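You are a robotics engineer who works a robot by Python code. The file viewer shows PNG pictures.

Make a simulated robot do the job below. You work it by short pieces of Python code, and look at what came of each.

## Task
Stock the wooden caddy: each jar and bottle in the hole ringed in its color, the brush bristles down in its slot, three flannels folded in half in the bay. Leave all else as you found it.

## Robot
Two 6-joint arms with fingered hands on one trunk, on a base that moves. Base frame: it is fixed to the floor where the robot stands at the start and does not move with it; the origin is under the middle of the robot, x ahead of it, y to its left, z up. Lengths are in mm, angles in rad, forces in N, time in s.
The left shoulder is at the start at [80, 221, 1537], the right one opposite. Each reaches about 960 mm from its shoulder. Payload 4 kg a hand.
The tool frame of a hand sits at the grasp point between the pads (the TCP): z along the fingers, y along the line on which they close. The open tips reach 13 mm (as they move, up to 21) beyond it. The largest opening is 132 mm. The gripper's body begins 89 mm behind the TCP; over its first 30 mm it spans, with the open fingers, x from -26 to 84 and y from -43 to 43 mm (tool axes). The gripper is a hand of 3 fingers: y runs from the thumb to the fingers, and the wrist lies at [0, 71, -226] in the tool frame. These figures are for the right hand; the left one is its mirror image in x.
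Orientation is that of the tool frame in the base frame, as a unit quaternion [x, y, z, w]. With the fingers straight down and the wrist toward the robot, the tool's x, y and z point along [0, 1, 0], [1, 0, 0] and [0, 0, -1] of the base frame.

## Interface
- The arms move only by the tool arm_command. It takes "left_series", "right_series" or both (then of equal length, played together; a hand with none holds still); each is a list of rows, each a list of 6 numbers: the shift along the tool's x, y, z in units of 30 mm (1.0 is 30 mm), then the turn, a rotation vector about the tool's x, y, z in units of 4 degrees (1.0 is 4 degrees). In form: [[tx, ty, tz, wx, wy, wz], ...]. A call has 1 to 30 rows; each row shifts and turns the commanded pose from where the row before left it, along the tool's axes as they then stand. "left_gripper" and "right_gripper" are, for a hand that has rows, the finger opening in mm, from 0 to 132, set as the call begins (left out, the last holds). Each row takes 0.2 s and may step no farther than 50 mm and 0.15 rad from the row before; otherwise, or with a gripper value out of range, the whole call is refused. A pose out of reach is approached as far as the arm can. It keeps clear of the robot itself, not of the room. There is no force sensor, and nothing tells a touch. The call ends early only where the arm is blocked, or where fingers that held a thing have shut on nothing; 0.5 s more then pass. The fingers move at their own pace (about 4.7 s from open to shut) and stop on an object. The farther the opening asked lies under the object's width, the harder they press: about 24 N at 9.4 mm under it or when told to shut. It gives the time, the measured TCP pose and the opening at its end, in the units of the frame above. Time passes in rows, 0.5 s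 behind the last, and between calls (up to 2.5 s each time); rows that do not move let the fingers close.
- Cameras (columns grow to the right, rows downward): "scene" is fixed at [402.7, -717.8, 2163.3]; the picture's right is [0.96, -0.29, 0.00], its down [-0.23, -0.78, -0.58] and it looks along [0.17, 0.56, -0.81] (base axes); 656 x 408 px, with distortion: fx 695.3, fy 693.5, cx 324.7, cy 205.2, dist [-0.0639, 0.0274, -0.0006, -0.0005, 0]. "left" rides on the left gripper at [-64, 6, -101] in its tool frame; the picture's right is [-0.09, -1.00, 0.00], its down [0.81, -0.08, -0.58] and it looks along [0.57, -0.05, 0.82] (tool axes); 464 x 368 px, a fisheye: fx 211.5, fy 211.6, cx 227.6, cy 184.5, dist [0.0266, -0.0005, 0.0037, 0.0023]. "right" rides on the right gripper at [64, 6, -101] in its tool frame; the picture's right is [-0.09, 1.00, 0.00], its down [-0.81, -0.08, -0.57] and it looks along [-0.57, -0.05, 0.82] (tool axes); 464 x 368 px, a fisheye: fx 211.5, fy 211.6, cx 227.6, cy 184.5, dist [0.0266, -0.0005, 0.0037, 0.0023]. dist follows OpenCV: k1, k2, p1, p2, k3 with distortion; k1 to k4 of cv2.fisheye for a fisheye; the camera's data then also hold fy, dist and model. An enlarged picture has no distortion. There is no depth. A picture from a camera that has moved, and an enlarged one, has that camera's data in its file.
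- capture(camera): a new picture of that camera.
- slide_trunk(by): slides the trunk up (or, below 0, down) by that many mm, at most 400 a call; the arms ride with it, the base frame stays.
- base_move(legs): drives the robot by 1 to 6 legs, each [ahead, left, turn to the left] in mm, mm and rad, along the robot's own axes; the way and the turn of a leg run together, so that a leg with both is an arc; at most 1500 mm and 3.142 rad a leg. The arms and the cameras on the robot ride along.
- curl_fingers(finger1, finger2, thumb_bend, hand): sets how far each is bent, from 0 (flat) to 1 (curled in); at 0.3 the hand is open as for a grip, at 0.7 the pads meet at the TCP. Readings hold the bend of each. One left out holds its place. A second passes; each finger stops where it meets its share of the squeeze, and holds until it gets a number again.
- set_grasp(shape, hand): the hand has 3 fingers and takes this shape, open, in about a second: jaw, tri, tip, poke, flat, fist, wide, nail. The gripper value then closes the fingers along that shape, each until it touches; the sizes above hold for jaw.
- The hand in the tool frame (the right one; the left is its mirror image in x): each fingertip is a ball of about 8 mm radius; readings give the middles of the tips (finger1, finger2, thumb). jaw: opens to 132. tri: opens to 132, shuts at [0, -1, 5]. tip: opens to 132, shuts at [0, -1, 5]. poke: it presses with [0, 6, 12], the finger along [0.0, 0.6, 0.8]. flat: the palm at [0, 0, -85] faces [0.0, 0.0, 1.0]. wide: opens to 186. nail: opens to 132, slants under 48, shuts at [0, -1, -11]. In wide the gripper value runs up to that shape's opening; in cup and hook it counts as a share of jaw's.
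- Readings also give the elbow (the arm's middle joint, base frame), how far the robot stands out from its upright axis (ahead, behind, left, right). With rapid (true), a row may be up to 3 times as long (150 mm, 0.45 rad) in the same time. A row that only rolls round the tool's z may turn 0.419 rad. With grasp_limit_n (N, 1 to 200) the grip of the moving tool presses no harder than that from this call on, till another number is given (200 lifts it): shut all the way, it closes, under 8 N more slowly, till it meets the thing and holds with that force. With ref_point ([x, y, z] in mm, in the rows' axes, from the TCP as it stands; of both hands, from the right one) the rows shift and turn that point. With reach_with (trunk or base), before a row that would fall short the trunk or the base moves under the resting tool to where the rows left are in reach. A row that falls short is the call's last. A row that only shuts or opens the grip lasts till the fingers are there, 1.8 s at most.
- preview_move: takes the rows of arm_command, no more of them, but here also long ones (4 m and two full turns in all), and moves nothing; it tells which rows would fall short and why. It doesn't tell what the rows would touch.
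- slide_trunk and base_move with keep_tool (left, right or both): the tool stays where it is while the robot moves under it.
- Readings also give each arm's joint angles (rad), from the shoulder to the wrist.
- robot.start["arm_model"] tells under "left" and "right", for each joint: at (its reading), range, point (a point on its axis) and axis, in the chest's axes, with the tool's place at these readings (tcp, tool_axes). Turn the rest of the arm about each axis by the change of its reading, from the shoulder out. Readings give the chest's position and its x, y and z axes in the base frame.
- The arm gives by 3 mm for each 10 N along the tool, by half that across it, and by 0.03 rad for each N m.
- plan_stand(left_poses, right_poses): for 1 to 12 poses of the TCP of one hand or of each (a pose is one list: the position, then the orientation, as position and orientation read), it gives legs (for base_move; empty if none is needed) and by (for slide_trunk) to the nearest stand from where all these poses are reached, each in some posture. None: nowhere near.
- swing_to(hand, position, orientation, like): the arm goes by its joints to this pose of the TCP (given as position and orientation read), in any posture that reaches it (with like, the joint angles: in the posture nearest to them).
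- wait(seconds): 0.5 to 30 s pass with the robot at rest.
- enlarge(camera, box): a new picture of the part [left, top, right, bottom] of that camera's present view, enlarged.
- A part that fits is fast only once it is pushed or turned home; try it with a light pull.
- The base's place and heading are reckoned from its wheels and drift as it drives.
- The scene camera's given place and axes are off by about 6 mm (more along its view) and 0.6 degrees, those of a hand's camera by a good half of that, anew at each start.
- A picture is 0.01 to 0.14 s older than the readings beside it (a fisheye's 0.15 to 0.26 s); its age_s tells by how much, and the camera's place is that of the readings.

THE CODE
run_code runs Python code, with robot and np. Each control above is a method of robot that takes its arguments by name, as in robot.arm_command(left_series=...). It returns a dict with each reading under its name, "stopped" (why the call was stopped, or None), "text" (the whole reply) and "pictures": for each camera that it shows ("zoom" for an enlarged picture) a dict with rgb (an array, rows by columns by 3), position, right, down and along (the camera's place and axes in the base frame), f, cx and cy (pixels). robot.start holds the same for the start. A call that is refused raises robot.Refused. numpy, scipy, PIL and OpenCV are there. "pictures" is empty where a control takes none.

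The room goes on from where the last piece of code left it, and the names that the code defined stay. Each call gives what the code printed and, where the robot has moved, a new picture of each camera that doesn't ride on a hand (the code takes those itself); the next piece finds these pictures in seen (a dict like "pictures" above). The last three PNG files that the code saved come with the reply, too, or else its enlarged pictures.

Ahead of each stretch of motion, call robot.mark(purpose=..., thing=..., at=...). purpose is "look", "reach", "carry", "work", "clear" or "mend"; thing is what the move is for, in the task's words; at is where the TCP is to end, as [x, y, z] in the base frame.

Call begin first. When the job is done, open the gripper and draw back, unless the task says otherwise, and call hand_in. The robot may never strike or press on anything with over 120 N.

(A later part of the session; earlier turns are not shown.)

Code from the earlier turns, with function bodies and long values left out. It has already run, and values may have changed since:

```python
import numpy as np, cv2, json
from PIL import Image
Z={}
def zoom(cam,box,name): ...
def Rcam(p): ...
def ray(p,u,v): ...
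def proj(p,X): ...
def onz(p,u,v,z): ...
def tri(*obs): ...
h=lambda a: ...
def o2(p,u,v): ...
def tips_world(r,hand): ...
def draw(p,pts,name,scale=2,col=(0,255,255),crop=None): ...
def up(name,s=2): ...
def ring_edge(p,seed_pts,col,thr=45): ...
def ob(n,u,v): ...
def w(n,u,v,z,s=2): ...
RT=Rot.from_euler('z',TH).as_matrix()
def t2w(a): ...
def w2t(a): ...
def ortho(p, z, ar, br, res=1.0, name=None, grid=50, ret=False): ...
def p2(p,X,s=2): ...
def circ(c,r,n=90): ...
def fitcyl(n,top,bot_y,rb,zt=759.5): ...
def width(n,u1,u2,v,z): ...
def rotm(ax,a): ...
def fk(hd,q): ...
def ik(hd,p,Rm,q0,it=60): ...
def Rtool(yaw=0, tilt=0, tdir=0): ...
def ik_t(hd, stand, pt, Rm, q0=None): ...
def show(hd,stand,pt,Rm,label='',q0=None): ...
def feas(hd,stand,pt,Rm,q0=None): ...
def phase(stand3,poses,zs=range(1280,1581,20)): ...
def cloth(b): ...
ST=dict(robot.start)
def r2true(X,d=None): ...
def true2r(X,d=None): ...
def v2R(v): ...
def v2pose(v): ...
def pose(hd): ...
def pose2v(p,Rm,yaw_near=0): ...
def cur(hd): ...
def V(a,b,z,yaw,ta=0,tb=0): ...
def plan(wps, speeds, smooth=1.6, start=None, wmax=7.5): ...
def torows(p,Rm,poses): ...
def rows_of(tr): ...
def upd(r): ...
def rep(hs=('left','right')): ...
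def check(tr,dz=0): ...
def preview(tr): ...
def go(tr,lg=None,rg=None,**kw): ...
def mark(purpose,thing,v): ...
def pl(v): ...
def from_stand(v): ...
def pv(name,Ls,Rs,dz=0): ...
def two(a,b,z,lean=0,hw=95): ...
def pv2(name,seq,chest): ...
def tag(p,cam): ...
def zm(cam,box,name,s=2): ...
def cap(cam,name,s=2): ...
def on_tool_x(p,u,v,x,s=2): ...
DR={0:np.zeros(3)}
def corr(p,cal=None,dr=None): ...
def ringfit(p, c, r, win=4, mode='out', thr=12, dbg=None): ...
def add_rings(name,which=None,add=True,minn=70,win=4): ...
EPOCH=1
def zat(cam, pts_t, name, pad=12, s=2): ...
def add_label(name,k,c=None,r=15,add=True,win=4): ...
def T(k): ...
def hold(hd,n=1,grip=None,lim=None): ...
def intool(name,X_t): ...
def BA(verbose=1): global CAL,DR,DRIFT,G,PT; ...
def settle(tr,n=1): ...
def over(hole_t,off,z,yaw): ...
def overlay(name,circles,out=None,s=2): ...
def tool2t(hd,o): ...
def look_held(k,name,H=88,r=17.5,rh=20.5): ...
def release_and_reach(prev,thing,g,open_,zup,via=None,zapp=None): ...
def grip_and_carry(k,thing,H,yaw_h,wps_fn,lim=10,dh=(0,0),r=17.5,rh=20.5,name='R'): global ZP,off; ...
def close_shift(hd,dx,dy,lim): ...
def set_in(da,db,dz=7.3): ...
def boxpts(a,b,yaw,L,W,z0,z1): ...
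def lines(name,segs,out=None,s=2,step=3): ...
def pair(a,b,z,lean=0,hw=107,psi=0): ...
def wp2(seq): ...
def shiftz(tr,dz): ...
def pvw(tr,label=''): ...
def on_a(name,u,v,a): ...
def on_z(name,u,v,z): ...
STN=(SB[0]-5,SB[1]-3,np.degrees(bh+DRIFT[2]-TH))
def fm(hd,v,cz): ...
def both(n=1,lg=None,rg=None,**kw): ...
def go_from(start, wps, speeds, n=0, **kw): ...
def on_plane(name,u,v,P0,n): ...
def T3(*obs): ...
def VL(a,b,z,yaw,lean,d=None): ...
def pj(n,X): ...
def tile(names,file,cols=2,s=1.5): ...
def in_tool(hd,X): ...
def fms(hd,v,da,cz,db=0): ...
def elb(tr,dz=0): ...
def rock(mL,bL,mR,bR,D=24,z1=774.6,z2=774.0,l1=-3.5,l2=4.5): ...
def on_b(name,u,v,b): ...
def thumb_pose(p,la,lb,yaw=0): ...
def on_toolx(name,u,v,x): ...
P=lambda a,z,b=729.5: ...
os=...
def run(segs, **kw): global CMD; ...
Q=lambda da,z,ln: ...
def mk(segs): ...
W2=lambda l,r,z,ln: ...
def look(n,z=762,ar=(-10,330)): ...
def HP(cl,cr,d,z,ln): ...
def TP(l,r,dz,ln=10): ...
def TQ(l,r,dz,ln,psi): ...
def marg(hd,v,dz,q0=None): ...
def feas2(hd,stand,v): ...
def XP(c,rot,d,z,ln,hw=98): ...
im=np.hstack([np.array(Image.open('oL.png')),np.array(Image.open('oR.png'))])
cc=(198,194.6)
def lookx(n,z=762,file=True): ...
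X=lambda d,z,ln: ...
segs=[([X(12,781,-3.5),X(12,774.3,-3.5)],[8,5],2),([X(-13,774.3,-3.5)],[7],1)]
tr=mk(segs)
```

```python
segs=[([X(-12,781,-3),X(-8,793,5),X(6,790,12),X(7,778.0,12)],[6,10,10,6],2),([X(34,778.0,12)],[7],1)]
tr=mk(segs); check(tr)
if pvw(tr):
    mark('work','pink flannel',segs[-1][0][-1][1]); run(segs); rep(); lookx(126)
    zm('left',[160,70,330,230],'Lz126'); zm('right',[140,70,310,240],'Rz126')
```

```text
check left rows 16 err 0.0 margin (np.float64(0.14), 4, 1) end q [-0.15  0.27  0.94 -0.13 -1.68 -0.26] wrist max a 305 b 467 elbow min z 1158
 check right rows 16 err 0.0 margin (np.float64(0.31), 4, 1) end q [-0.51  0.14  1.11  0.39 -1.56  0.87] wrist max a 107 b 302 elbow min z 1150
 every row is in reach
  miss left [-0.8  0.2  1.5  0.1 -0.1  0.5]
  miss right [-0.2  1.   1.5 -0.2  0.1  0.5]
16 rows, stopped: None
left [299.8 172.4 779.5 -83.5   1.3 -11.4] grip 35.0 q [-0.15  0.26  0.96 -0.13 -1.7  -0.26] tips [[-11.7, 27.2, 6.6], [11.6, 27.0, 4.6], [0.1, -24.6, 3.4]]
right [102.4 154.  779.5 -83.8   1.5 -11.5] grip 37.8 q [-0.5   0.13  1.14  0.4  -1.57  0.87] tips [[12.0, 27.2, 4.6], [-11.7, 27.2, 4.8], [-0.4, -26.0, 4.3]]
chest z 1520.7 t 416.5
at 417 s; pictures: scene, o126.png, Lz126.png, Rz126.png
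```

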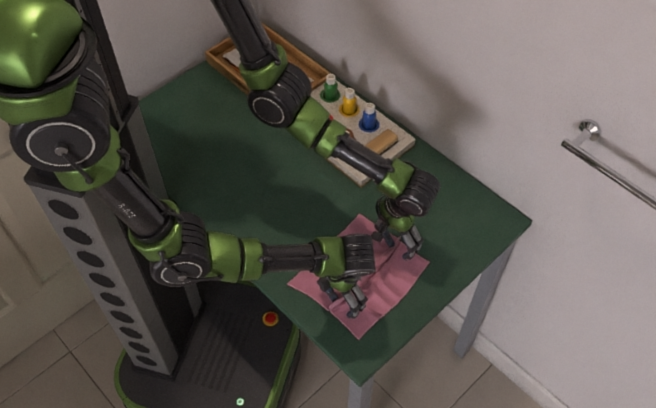

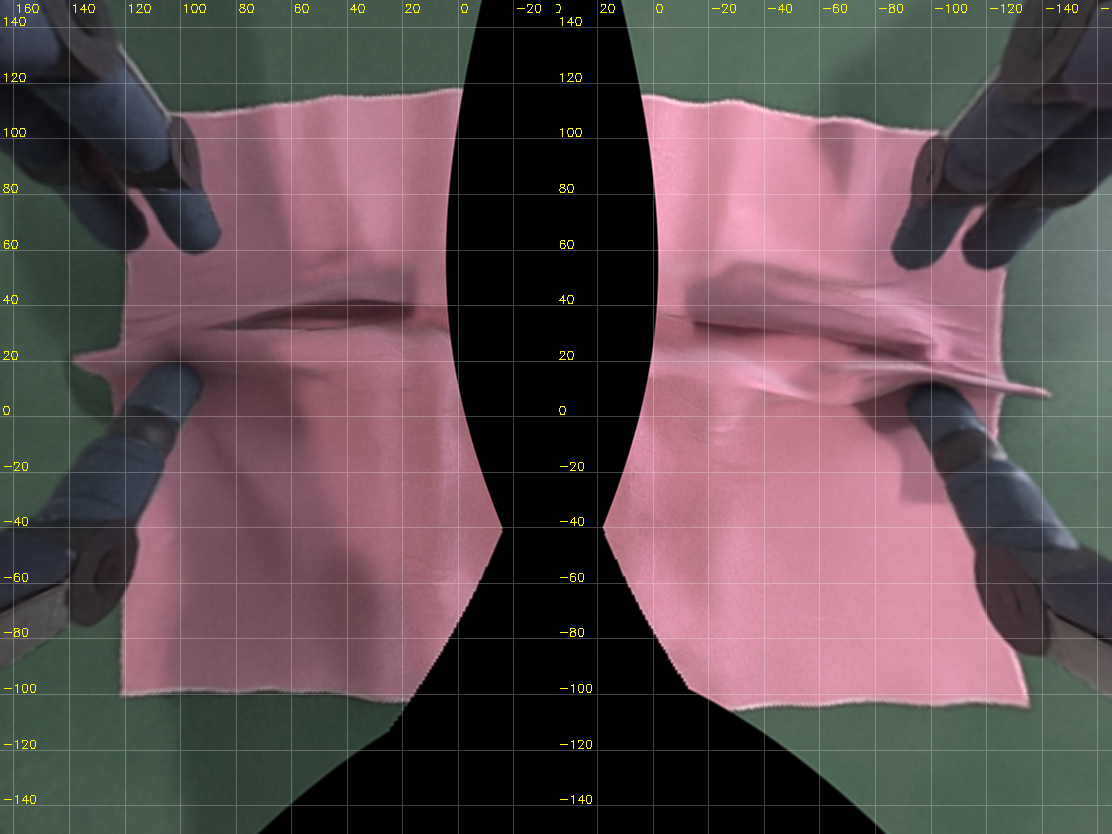

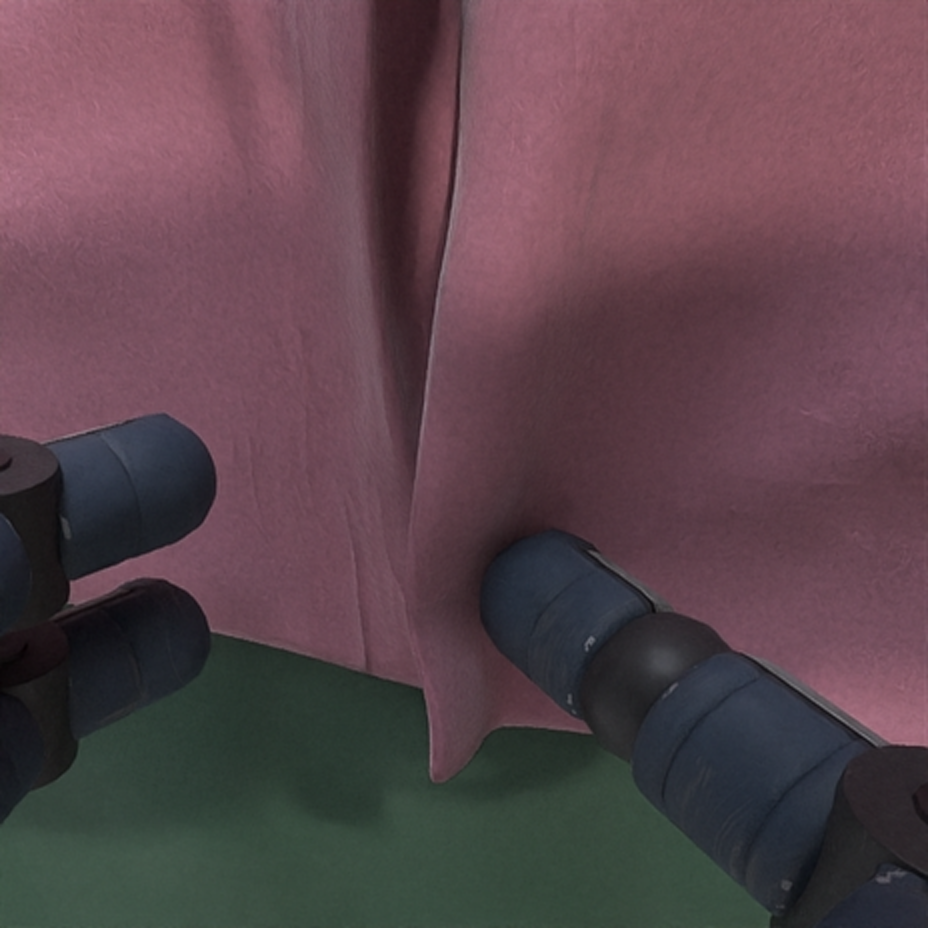

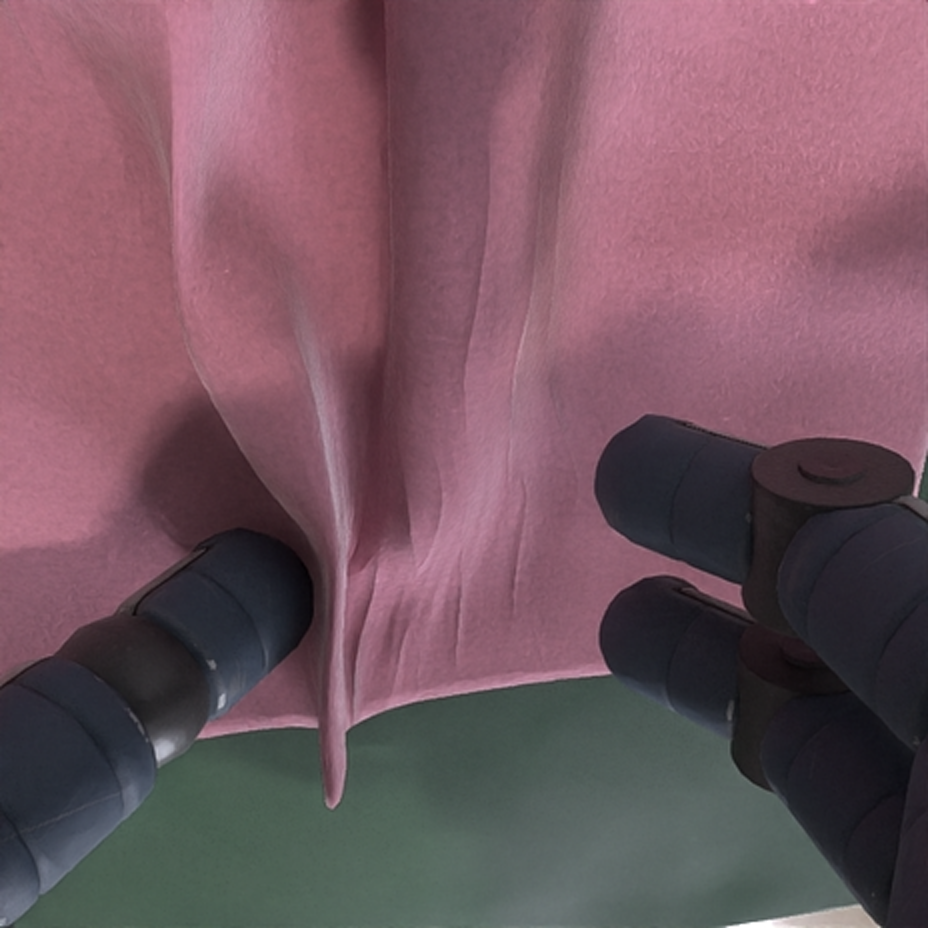

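```python
X2=lambda dl,dr,z,ln:(X(dl,z,ln)[0],X(dr,z,ln)[1])
segs=[([X2(31,29,775,4.5),X2(29,25,773.2,2.5)],[2,1.5],5)]
tr=mk(segs); check(tr)
if pvw(tr):
    mark('reach','pink flannel',segs[-1][0][-1][1]); run(segs,left_gripper=0,right_gripper=0,grasp_limit_n=200); rep(); lookx(127)
    zm('left',[160,70,330,230],'Lz127'); zm('right',[140,70,310,240],'Rz127')
```

```text
check left rows 12 err 0.0 margin (np.float64(0.29), 4, 2) end q [-0.17  0.44  0.64 -0.16 -1.71 -0.23] wrist max a 307 b 427 elbow min z 1173
 check right rows 12 err 0.0 margin (np.float64(0.37), 4, 11) end q [-0.45  0.22  0.97  0.49 -1.64  0.8 ] wrist max a 108 b 286 elbow min z 1156
 every row is in reach
  miss left [-1.1 -0.4  0.8  0.1 -0.  -0.1]
  miss right [-0.5 -0.3  2.1 -0.1 -0.  -0.1]
12 rows, stopped: None
left [299.  176.7 774.  -83.5   0.2  -2.6] grip 4.2 q [-0.17  0.41  0.69 -0.15 -1.74 -0.23] tips [[-12.6, -1.8, 4.0], [11.7, -2.0, 3.1], [0.2, -14.7, 1.6]]
right [101.  161.6 775.3 -83.7   0.2  -2.6] grip 0.0 q [-0.45  0.2   1.01  0.49 -1.65  0.81] tips [[11.7, 1.7, 3.8], [-11.7, 1.5, 5.9], [-0.8, -8.7, 4.2]]
chest z 1520.8 t 419.5
at 420 s; pictures: scene, o127.png, Lz127.png, Rz127.png
```

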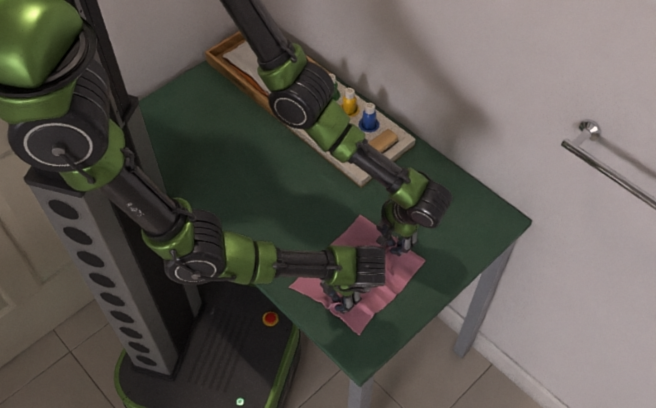

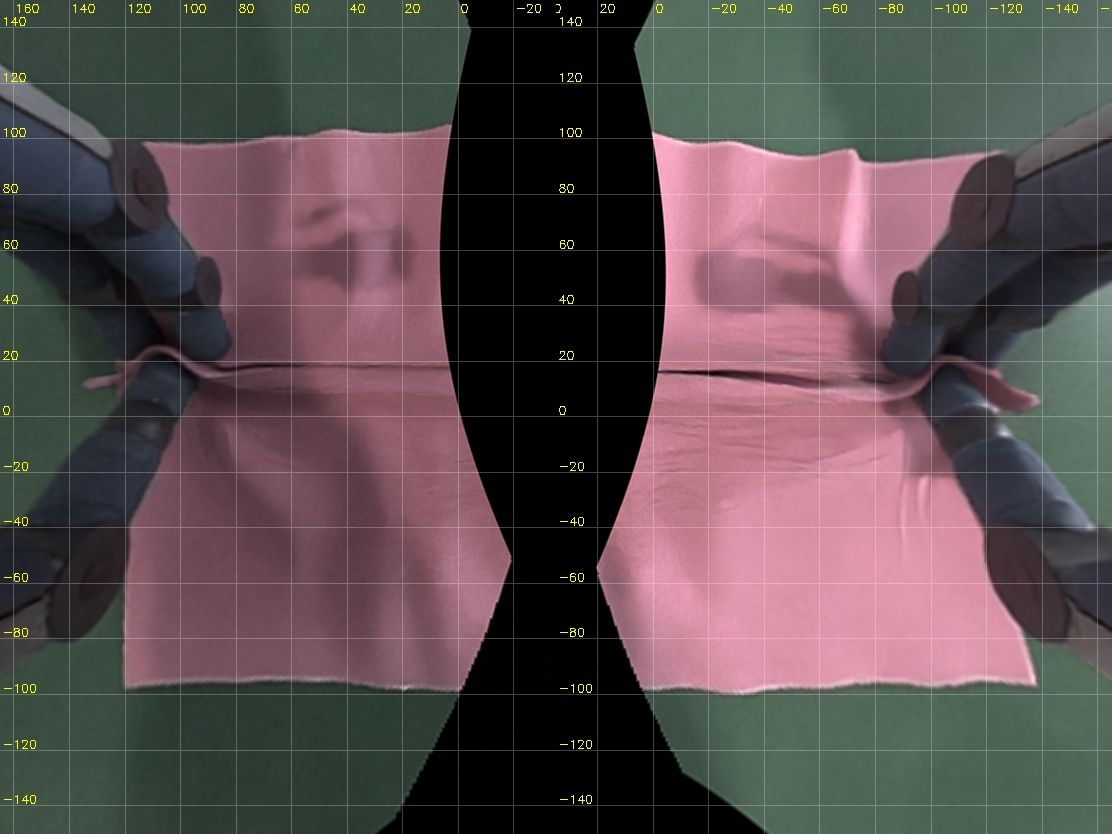

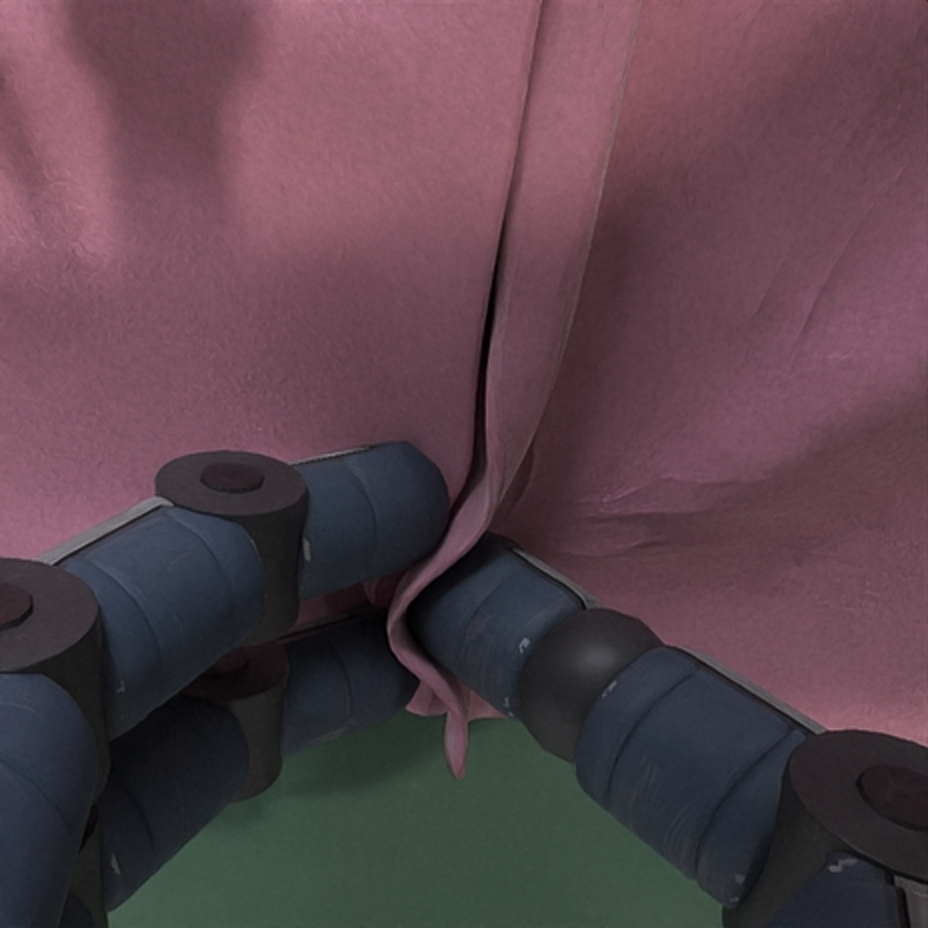

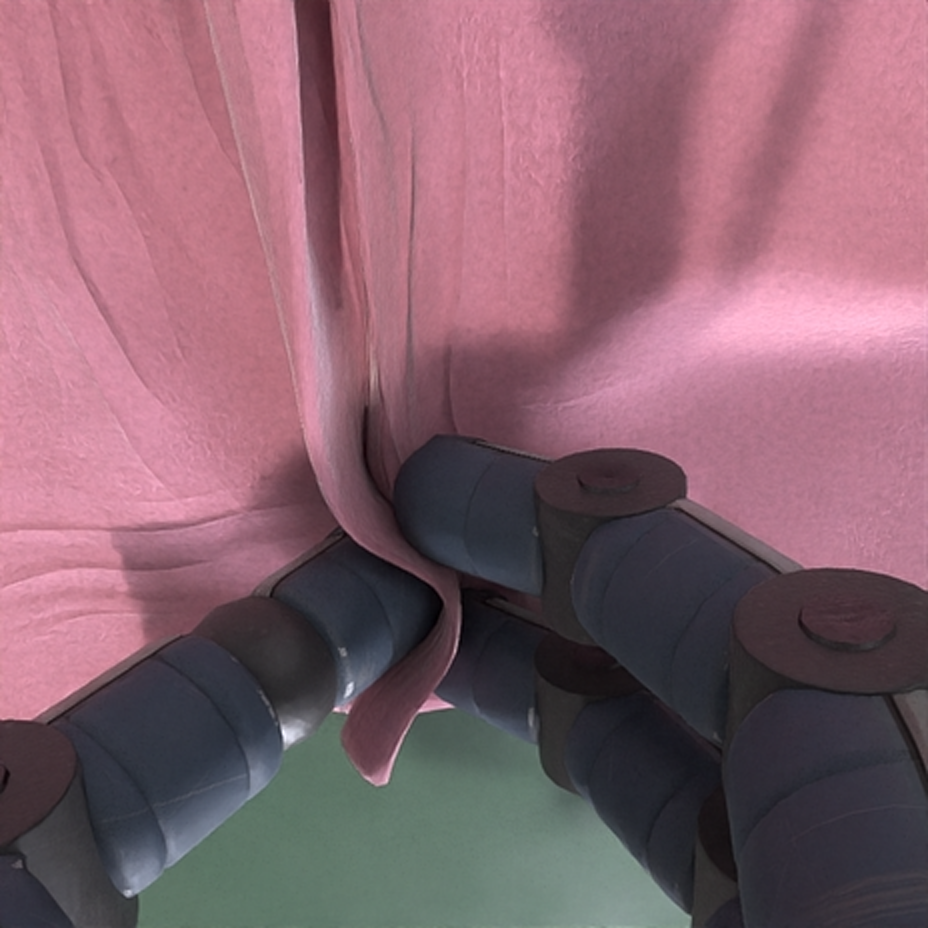

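```python
fX=np.array([np.cos(np.radians(-83.6)),np.sin(np.radians(-83.6))]); c1=np.array(cc)+22*fX
segs=[([X2(29,25,781,3),X2(26,24,815,11),XP(c1+[14,0],9,0,865,23,hw=99.5),XP(c1+[36,0],14,0,915,32,hw=99.5)],[4,9,16,20],1)]
tr=mk(segs); check(tr)
if pvw(tr):
    mark('carry','pink flannel',pair(430,836,810,22,99.5)[1]); run(segs); rep()
    cap('left','L128'); cap('right','R128'); zat('scene',[[60,40,760],[60,300,760],[380,300,920],[380,40,760]],'z128',pad=6)
```

```text
check left rows 14 err 0.0 margin (np.float64(0.17), 4, 7) end q [ 0.   -0.07  1.74 -0.04 -1.81 -0.3 ] wrist max a 319 b 549 elbow min z 1145
 check right rows 14 err 0.0 margin (np.float64(0.26), 4, 12) end q [-0.7   0.02  1.65  0.12 -1.75  1.01] wrist max a 126 b 318 elbow min z 1147
 every row is in reach
  miss left [-1.4 -0.5  0.   0.2  0.  -0. ]
  miss right [-0.8 -0.3 -0.5 -0.1 -0.   0.1]
14 rows, stopped: None
left [331.6 196.3 915.  -75.8   7.8 -31.1] grip 3.9 q [-0.   -0.08  1.76 -0.04 -1.81 -0.29] tips [[-12.6, -1.8, 4.0], [11.7, -2.0, 3.1], [0.2, -14.7, 1.6]]
right [139.1 148.4 914.5 -76.1   7.7 -31. ] grip 0.0 q [-0.7   0.01  1.66  0.12 -1.75  1.02] tips [[11.7, 1.7, 3.8], [-11.7, 1.5, 5.9], [-0.8, -8.7, 4.2]]
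chest z 1520.8 t 422.9
at 424 s; pictures: scene, L128.png, R128.png, z128.png
```

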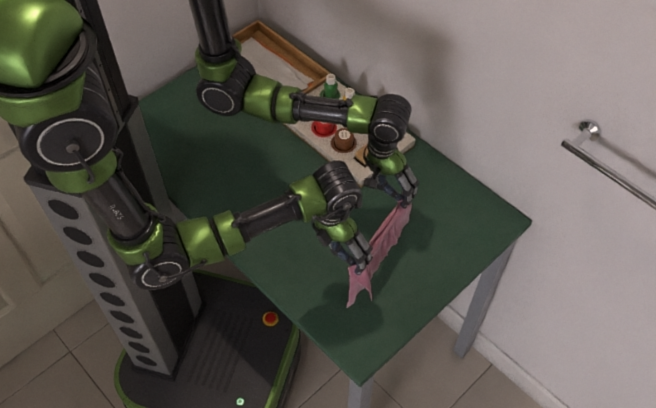

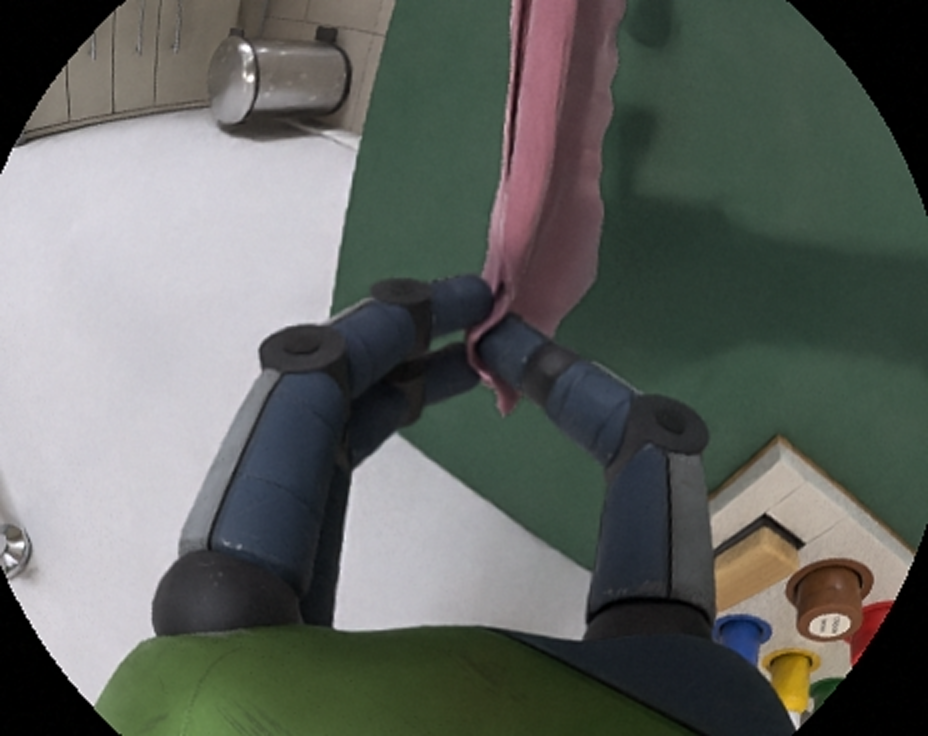

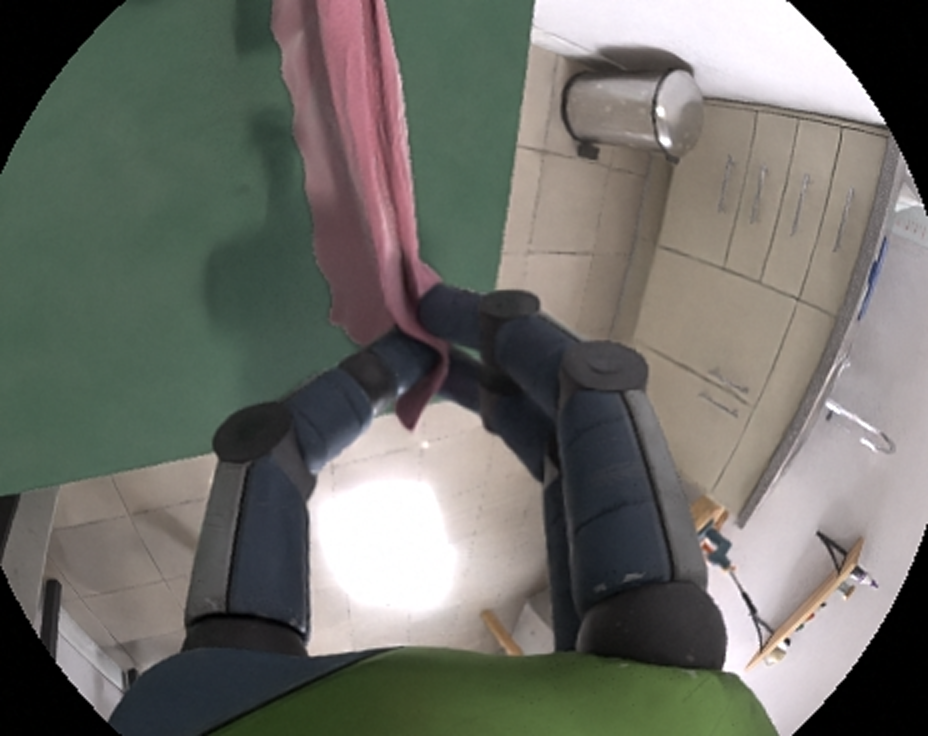

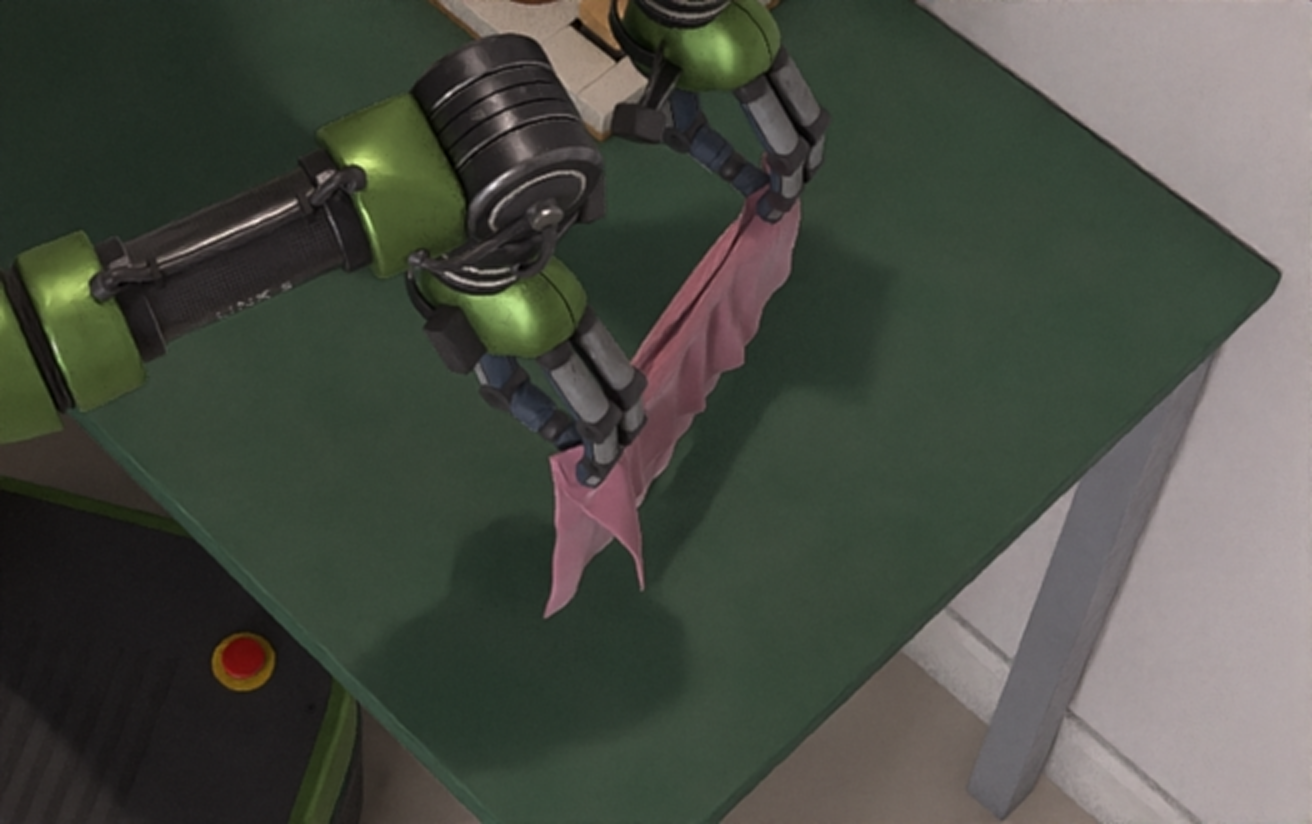

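```python
cap('scene','s129'); cap('left','L129',0); cap('right','R129',0); tile(['L129','R129'],'t129.png')
zat('scene',[[100,100,760],[380,240,930],[100,100,930],[380,240,760]],'z129',pad=20)
rep()
```

```text
left [331.6 196.3 915.  -75.8   7.8 -31.1] grip 3.9 q [-0.   -0.08  1.76 -0.04 -1.81 -0.29] tips [[-12.6, -1.8, 4.0], [11.7, -2.0, 3.1], [0.2, -14.7, 1.6]]
right [139.1 148.4 914.5 -76.1   7.7 -31. ] grip 0.0 q [-0.7   0.01  1.66  0.12 -1.75  1.02] tips [[11.7, 1.7, 3.8], [-11.7, 1.5, 5.9], [-0.8, -8.7, 4.2]]
chest z 1520.8 t 422.9
at 424 s; pictures: s129.png, t129.png, z129.png
```

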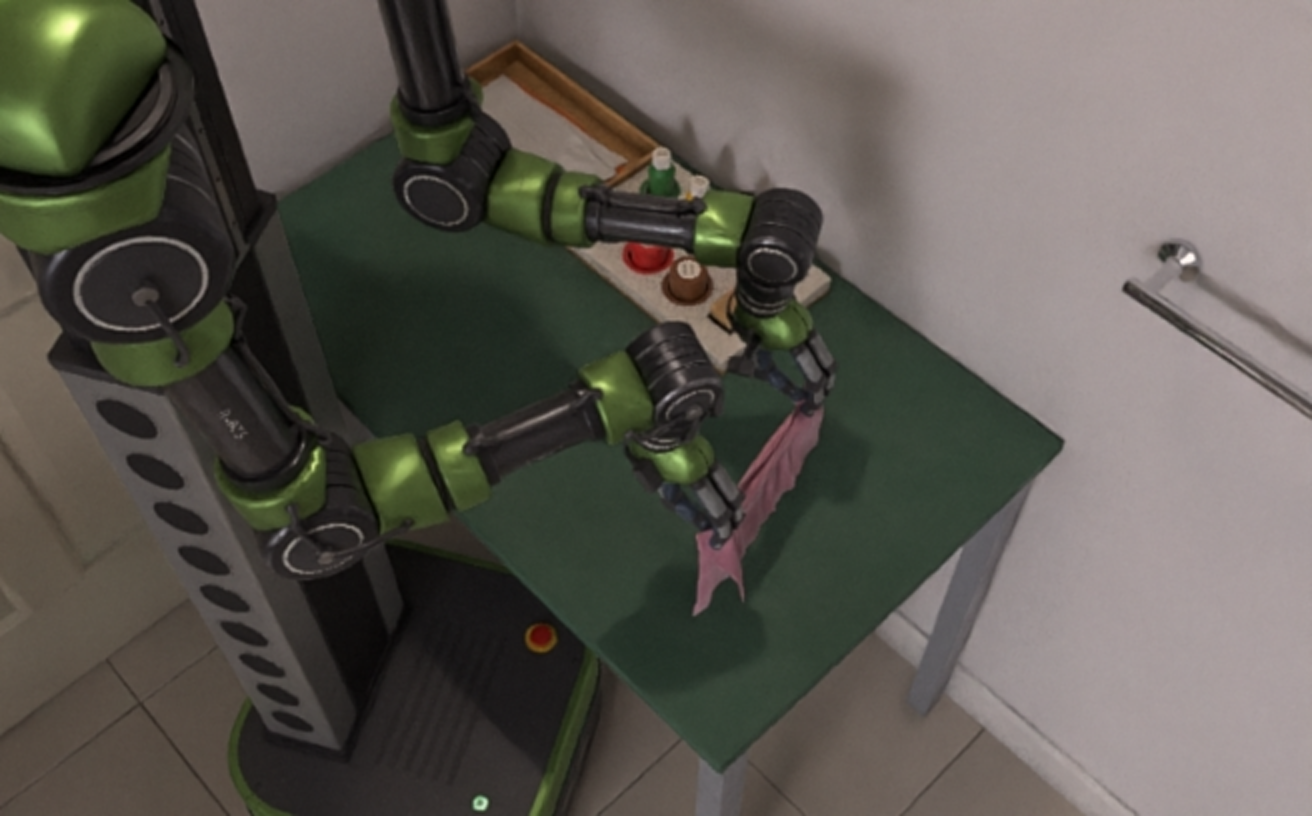

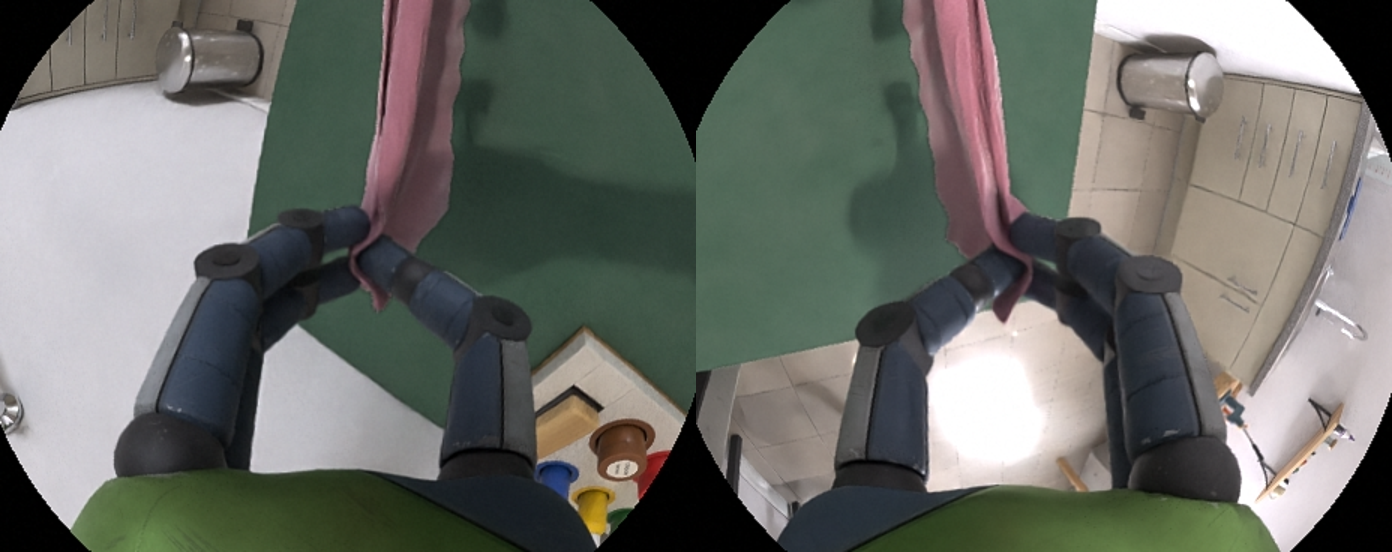

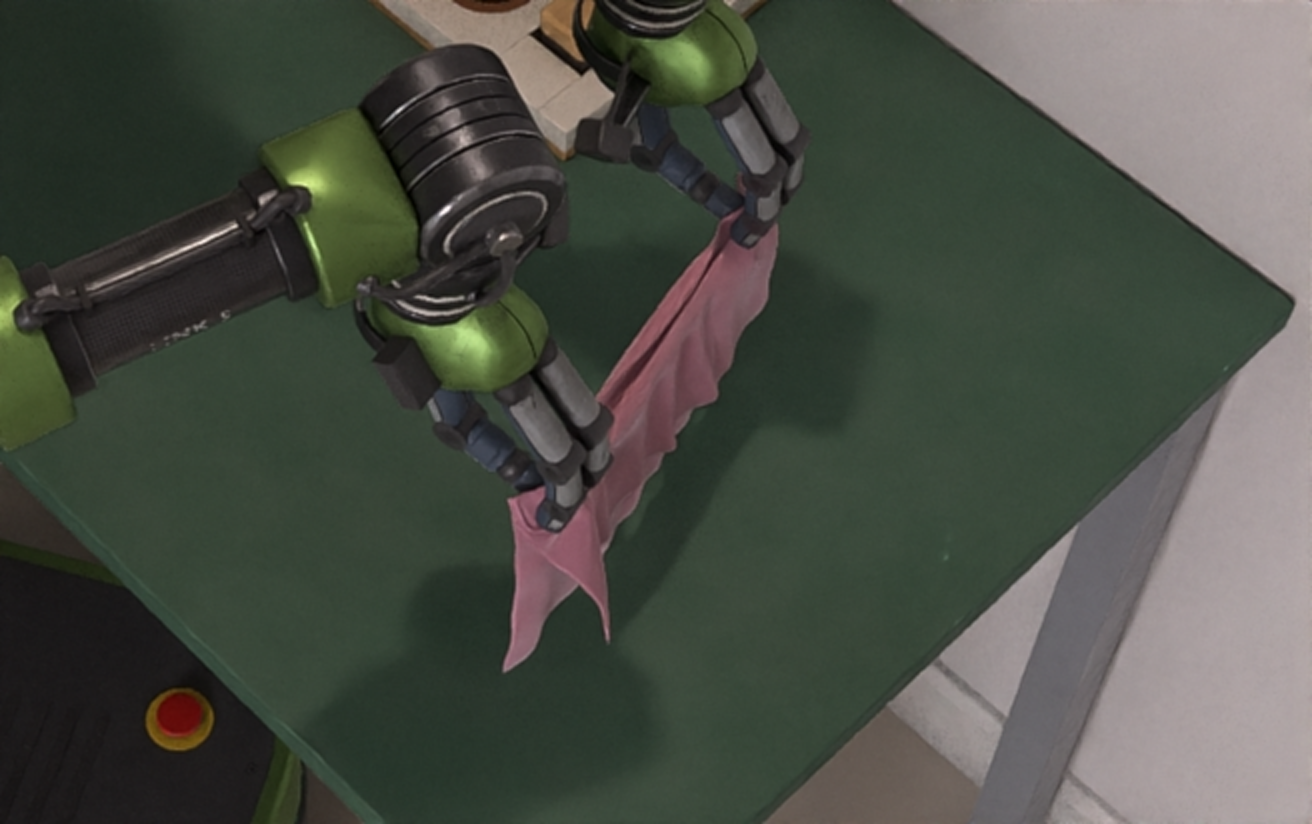

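```python
cL=cur('left');cR=cur('right'); C0=(cL[:3]+cR[:3])/2
uu=(cL[:3]-cR[:3]); uu[2]=0; uu/=np.linalg.norm(uu); ff=np.array([uu[1],-uu[0],0])
print(C0,uu,ff)
def loc(p): return np.array([(p-C0)@ff,(p-C0)@uu,p[2]]).round(1)
def on_u(name,u,v,uv):
    o,d=ray(corr(Z[name]),h(u),h(v));o=w2t(o);d=d@RT
    t=(uv-(o-C0)@uu)/(d@uu); return loc(o+d*t)
def on_f(name,u,v,fv):
    o,d=ray(corr(Z[name]),h(u),h(v));o=w2t(o);d=d@RT
    t=(fv-(o-C0)@ff)/(d@ff); return loc(o+d*t)
for uv in(-115,-125,-135):
    print(uv,'near',on_u('z129',504,671,uv),'far',on_u('z129',609,641,uv),'top',on_u('z129',510,498,uv))
zm('scene',[325,190,435,315],'z130'); 
zm('left',[215,0,335,215],'zl130'); zm('right',[125,0,245,225],'zr130')
```

```text
[235.35 172.33 914.75] [0.97 0.24 0.  ] [ 0.24 -0.97  0.  ]
-115 near [ -16.6 -115.   721.7] far [  43.4 -115.   819.9] top [ -17.8 -115.   907.4]
-125 near [ -11.  -125.   744.6] far [  48.1 -125.   841.2] top [ -12.2 -125.   927.3]
-135 near [  -5.5 -135.   767.4] far [  52.7 -135.   862.4] top [  -6.6 -135.   947.2]
at 424 s; pictures: z130.png, zl130.png, zr130.png
```

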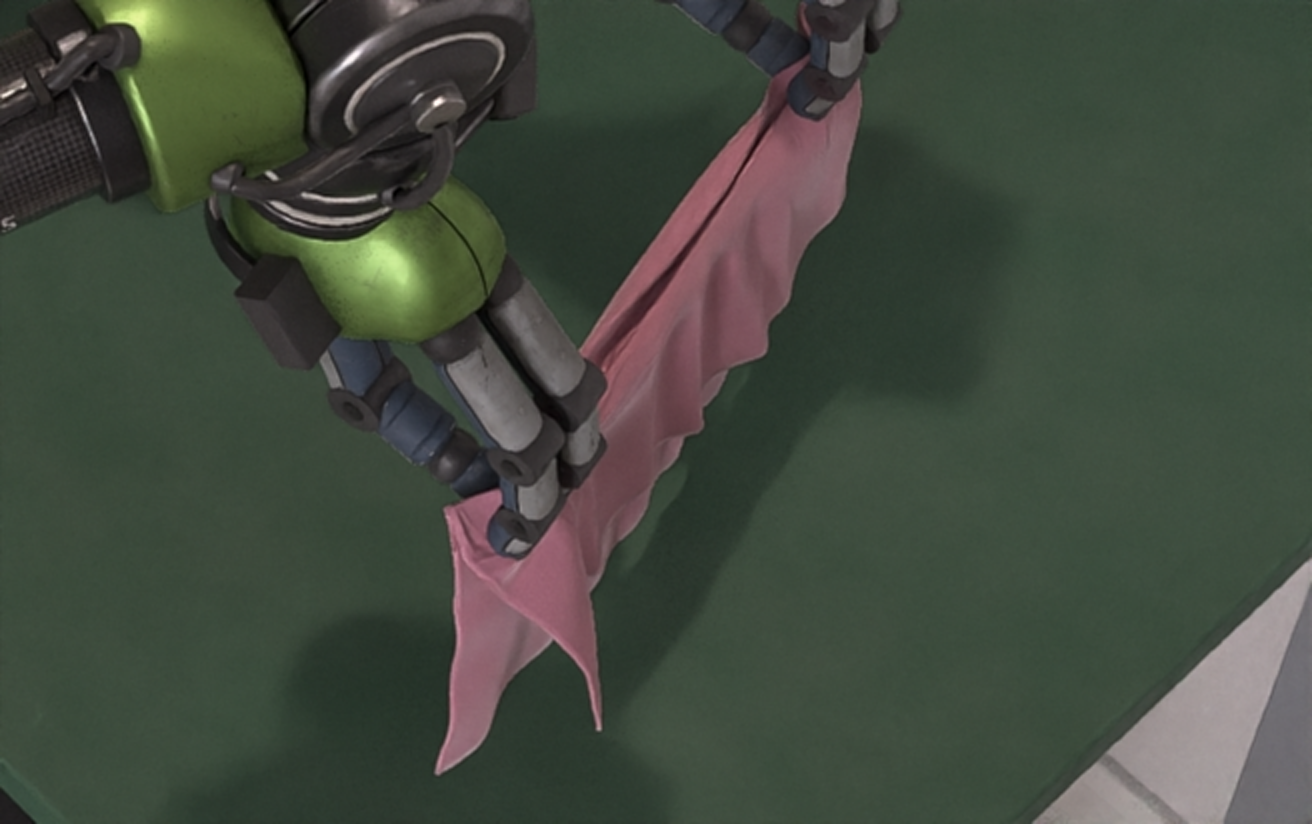

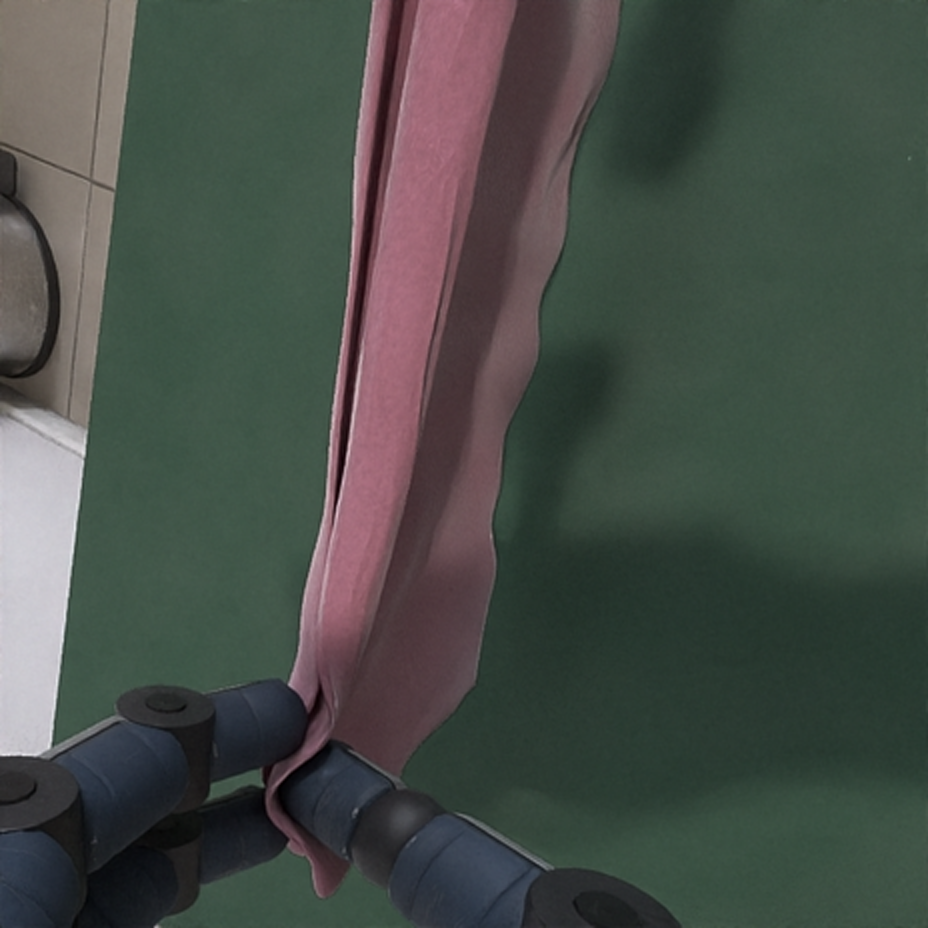

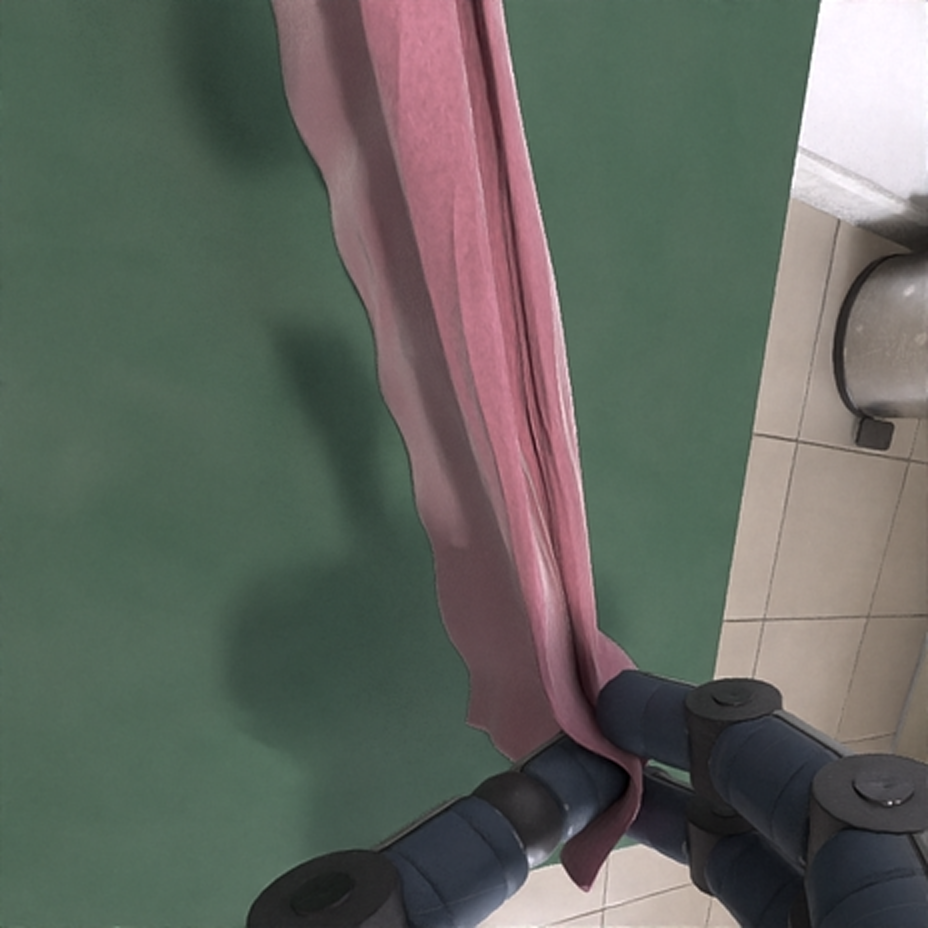

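```python
for z,ln in((985,39),(1002,39),(1010,39),(1010,35)):
    tgt=XP((289,177),30,0,z,ln,hw=99.5)
    tr=mk([([tgt],[25],0)]); print(z,ln,tgt[0].round(0),tgt[1].round(0)); check(tr)
print(STN, EPOCH, DR)
print({k:v for k,v in ST.items() if 'base' in k})
```

```text
985 39 [375. 227. 985. -60.  20. -34.] [203. 127. 985. -60.  20. -34.]
 check left rows 6 err 0.0 margin (np.float64(0.13), 4, 5) end q [ 0.11 -0.14  1.99 -0.   -1.87 -0.13] wrist max a 332 b 571 elbow min z 1144
 check right rows 6 err 0.0 margin (np.float64(0.16), 4, 5) end q [-0.72  0.12  1.71  0.01 -1.84  0.74] wrist max a 159 b 317 elbow min z 1147
1002 39 [ 375.  227. 1002.  -60.   20.  -34.] [ 203.  127. 1002.  -60.   20.  -34.]
 check left rows 6 err 0.0 margin (np.float64(0.08), 4, 5) end q [ 0.11 -0.13  2.04 -0.   -1.93 -0.13] wrist max a 332 b 569 elbow min z 1144
 check right rows 6 err 0.0 margin (np.float64(0.12), 4, 5) end q [-0.72  0.13  1.75  0.01 -1.89  0.74] wrist max a 159 b 317 elbow min z 1147
1010 39 [ 375.  227. 1010.  -60.   20.  -34.] [ 203.  127. 1010.  -60.   20.  -34.]
 check left rows 6 err 0.0 margin (np.float64(0.06), 4, 5) end q [ 0.11 -0.12  2.06 -0.   -1.95 -0.13] wrist max a 332 b 567 elbow min z 1144
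 check right rows 6 err 0.0 margin (np.float64(0.09), 4, 5) end q [-0.72  0.14  1.76  0.01 -1.91  0.74] wrist max a 159 b 317 elbow min z 1147
1010 35 [ 375.  227. 1010.  -60.   18.  -30.] [ 203.  127. 1010.  -60.   18.  -30.]
 check left rows 6 err 8.8 margin (np.float64(0.0), 4, 4) end q [ 0.11 -0.08  2.03 -0.01 -2.01 -0.13] wrist max a 339 b 554 elbow min z 1144
 check right rows 6 err 0.0 margin (np.float64(0.03), 4, 5) end q [-0.69  0.17  1.74  0.06 -1.97  0.73] wrist max a 167 b 317 elbow min z 1148
(np.float64(-97.99979648390287), np.float64(511.4521232009811), np.float64(0.34531774100914847)) 1 {0: array([0., 0., 0.]), 1: array([-6.94, -2.59,  0.  ])}
{}
at 424 s; pictures: none, as the robot has not moved
```

```python
tgt=XP((289,177),30,0,1000,39,hw=99.5)
tr=mk([([tgt],[25],0)]); E=elb(tr)
B0=np.array(STN[:2])
def rotp(p,ang): 
    c,s=np.cos(ang),np.sin(ang); d=p[:2]-B0; return np.r_[B0+[c*d[0]-s*d[1],s*d[0]+c*d[1]],p[2]]
for hd in E:
    for nm,p in(('elbow',E[hd][-1][:3]),('wrist',E[hd][-1][3:6]),('tcp',tr[hd][-1][:3])):
        print(hd,nm,[rotp(p,a).round(0).tolist() for a in (0,.35,.7,1.036)])
print([k for k in ST])
print(ST.get('mobile base') , [ (k,ST[k]) for k in ST if 'stand' in k or 'head' in k or 'posit' in k])
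ortho(Z['s129'],850,(330,620),(330,1020),0.7,'o.png')
```

```text
left elbow [[128.0, 569.0, 1144.0], [95.0, 643.0, 1144.0], [38.0, 701.0, 1144.0], [-32.0, 735.0, 1144.0]]
left wrist [[332.0, 302.0, 1220.0], [377.0, 462.0, 1220.0], [366.0, 628.0, 1220.0], [301.0, 774.0, 1220.0]]
left tcp [[375.0, 227.0, 1000.0], [444.0, 406.0, 1000.0], [447.0, 599.0, 1000.0], [388.0, 773.0, 1000.0]]
right elbow [[-162.0, 307.0, 1154.0], [-88.0, 297.0, 1154.0], [-15.0, 314.0, 1154.0], [46.0, 352.0, 1154.0]]
right wrist [[159.0, 203.0, 1220.0], [250.0, 310.0, 1220.0], [298.0, 441.0, 1220.0], [299.0, 576.0, 1220.0]]
right tcp [[203.0, 127.0, 1000.0], [316.0, 254.0, 1000.0], [380.0, 411.0, 1000.0], [386.0, 574.0, 1000.0]]
['stopped', 'text', 't', 'left_position', 'left_orientation', 'left_grip_width', 'left_shape', 'left_bend', 'left_fingertips', 'left_joint angles', 'left_elbow', 'right_position', 'right_orientation', 'right_grip_width', 'right_shape', 'right_bend', 'right_fingertips', 'right_joint angles', 'right_elbow', 'trunk travel left (down, up)', 'robot x, y, heading', 'stands out', 'chest position', 'chest axes', 'pictures', 'arm_model', "left joints allow a turn about the tool's z of", "right joints allow a turn about the tool's z of", 'stopped in row 8 (right hand)', 'stopped in row 9 (right hand)']
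None [('left_position', [836.9, 86.9, 915.0]), ('right_position', [685.7, -41.5, 914.5]), ('robot x, y, heading', [314.5, 187.3, -0.57]), ('stands out', [520.0, 290.0, 290.0, 320.0]), ('chest position', [316.7, 181.7, 1520.8])]
at 424 s; pictures: o.png
```

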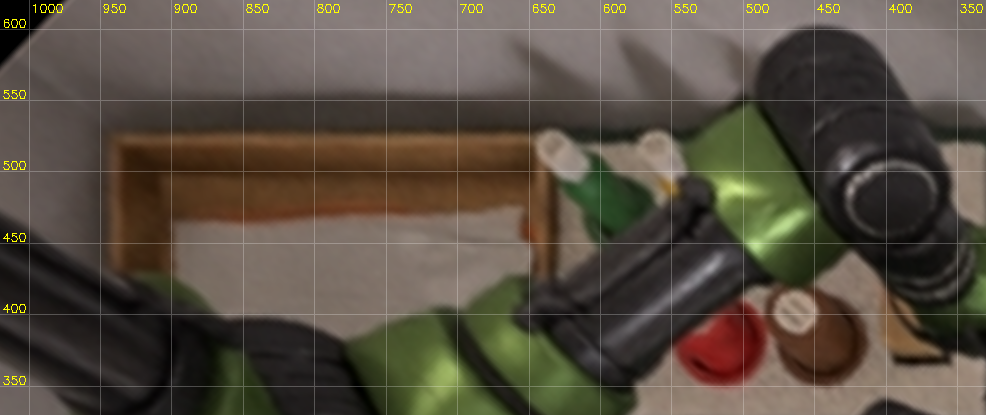

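```python
tgt=XP((289,177),30,0,1000,39,hw=99.5)
mark('carry','pink flannel',pair(530,835,1000,39,99.5)[1])
r=run([([XP((250,173),19,0,965,35.5,hw=99.5),tgt],[22,22],0)])
rep()
dyL=np.array(ST['left_fingertips']);dyR=np.array(ST['right_fingertips'])
print(dyL[:2,1].mean()-dyL[2,1],dyR[:2,1].mean()-dyR[2,1])
cap('scene','s131',0); zat('scene',[[150,90,820],[420,260,1020],[150,90,1020],[420,260,820]],'z131',pad=10)
cap('left','L131',0); cap('right','R131',0); tile(['L131','R131'],'t131.png')
```

```text
miss left [-1.1 -0.5  0.2 -0.2 -0.   0. ]
  miss right [-1.3 -0.2 -0.1 -0.   0.2  0. ]
7 rows, stopped: None
left [ 374.1  226.2 1000.2  -60.2   19.5  -33.8] grip 3.9 q [ 0.11 -0.14  2.05 -0.01 -1.92 -0.13] tips [[-12.6, -1.8, 4.0], [11.7, -2.0, 3.1], [0.2, -14.7, 1.6]]
right [201.5 127.  999.9 -60.   19.7 -33.7] grip 0.0 q [-0.72  0.12  1.76  0.01 -1.89  0.74] tips [[11.7, 1.7, 3.8], [-11.7, 1.5, 5.9], [-0.8, -8.7, 4.2]]
chest z 1520.8 t 426.5
12.799999999999999 10.299999999999999
at 427 s; pictures: scene, z131.png, t131.png
```

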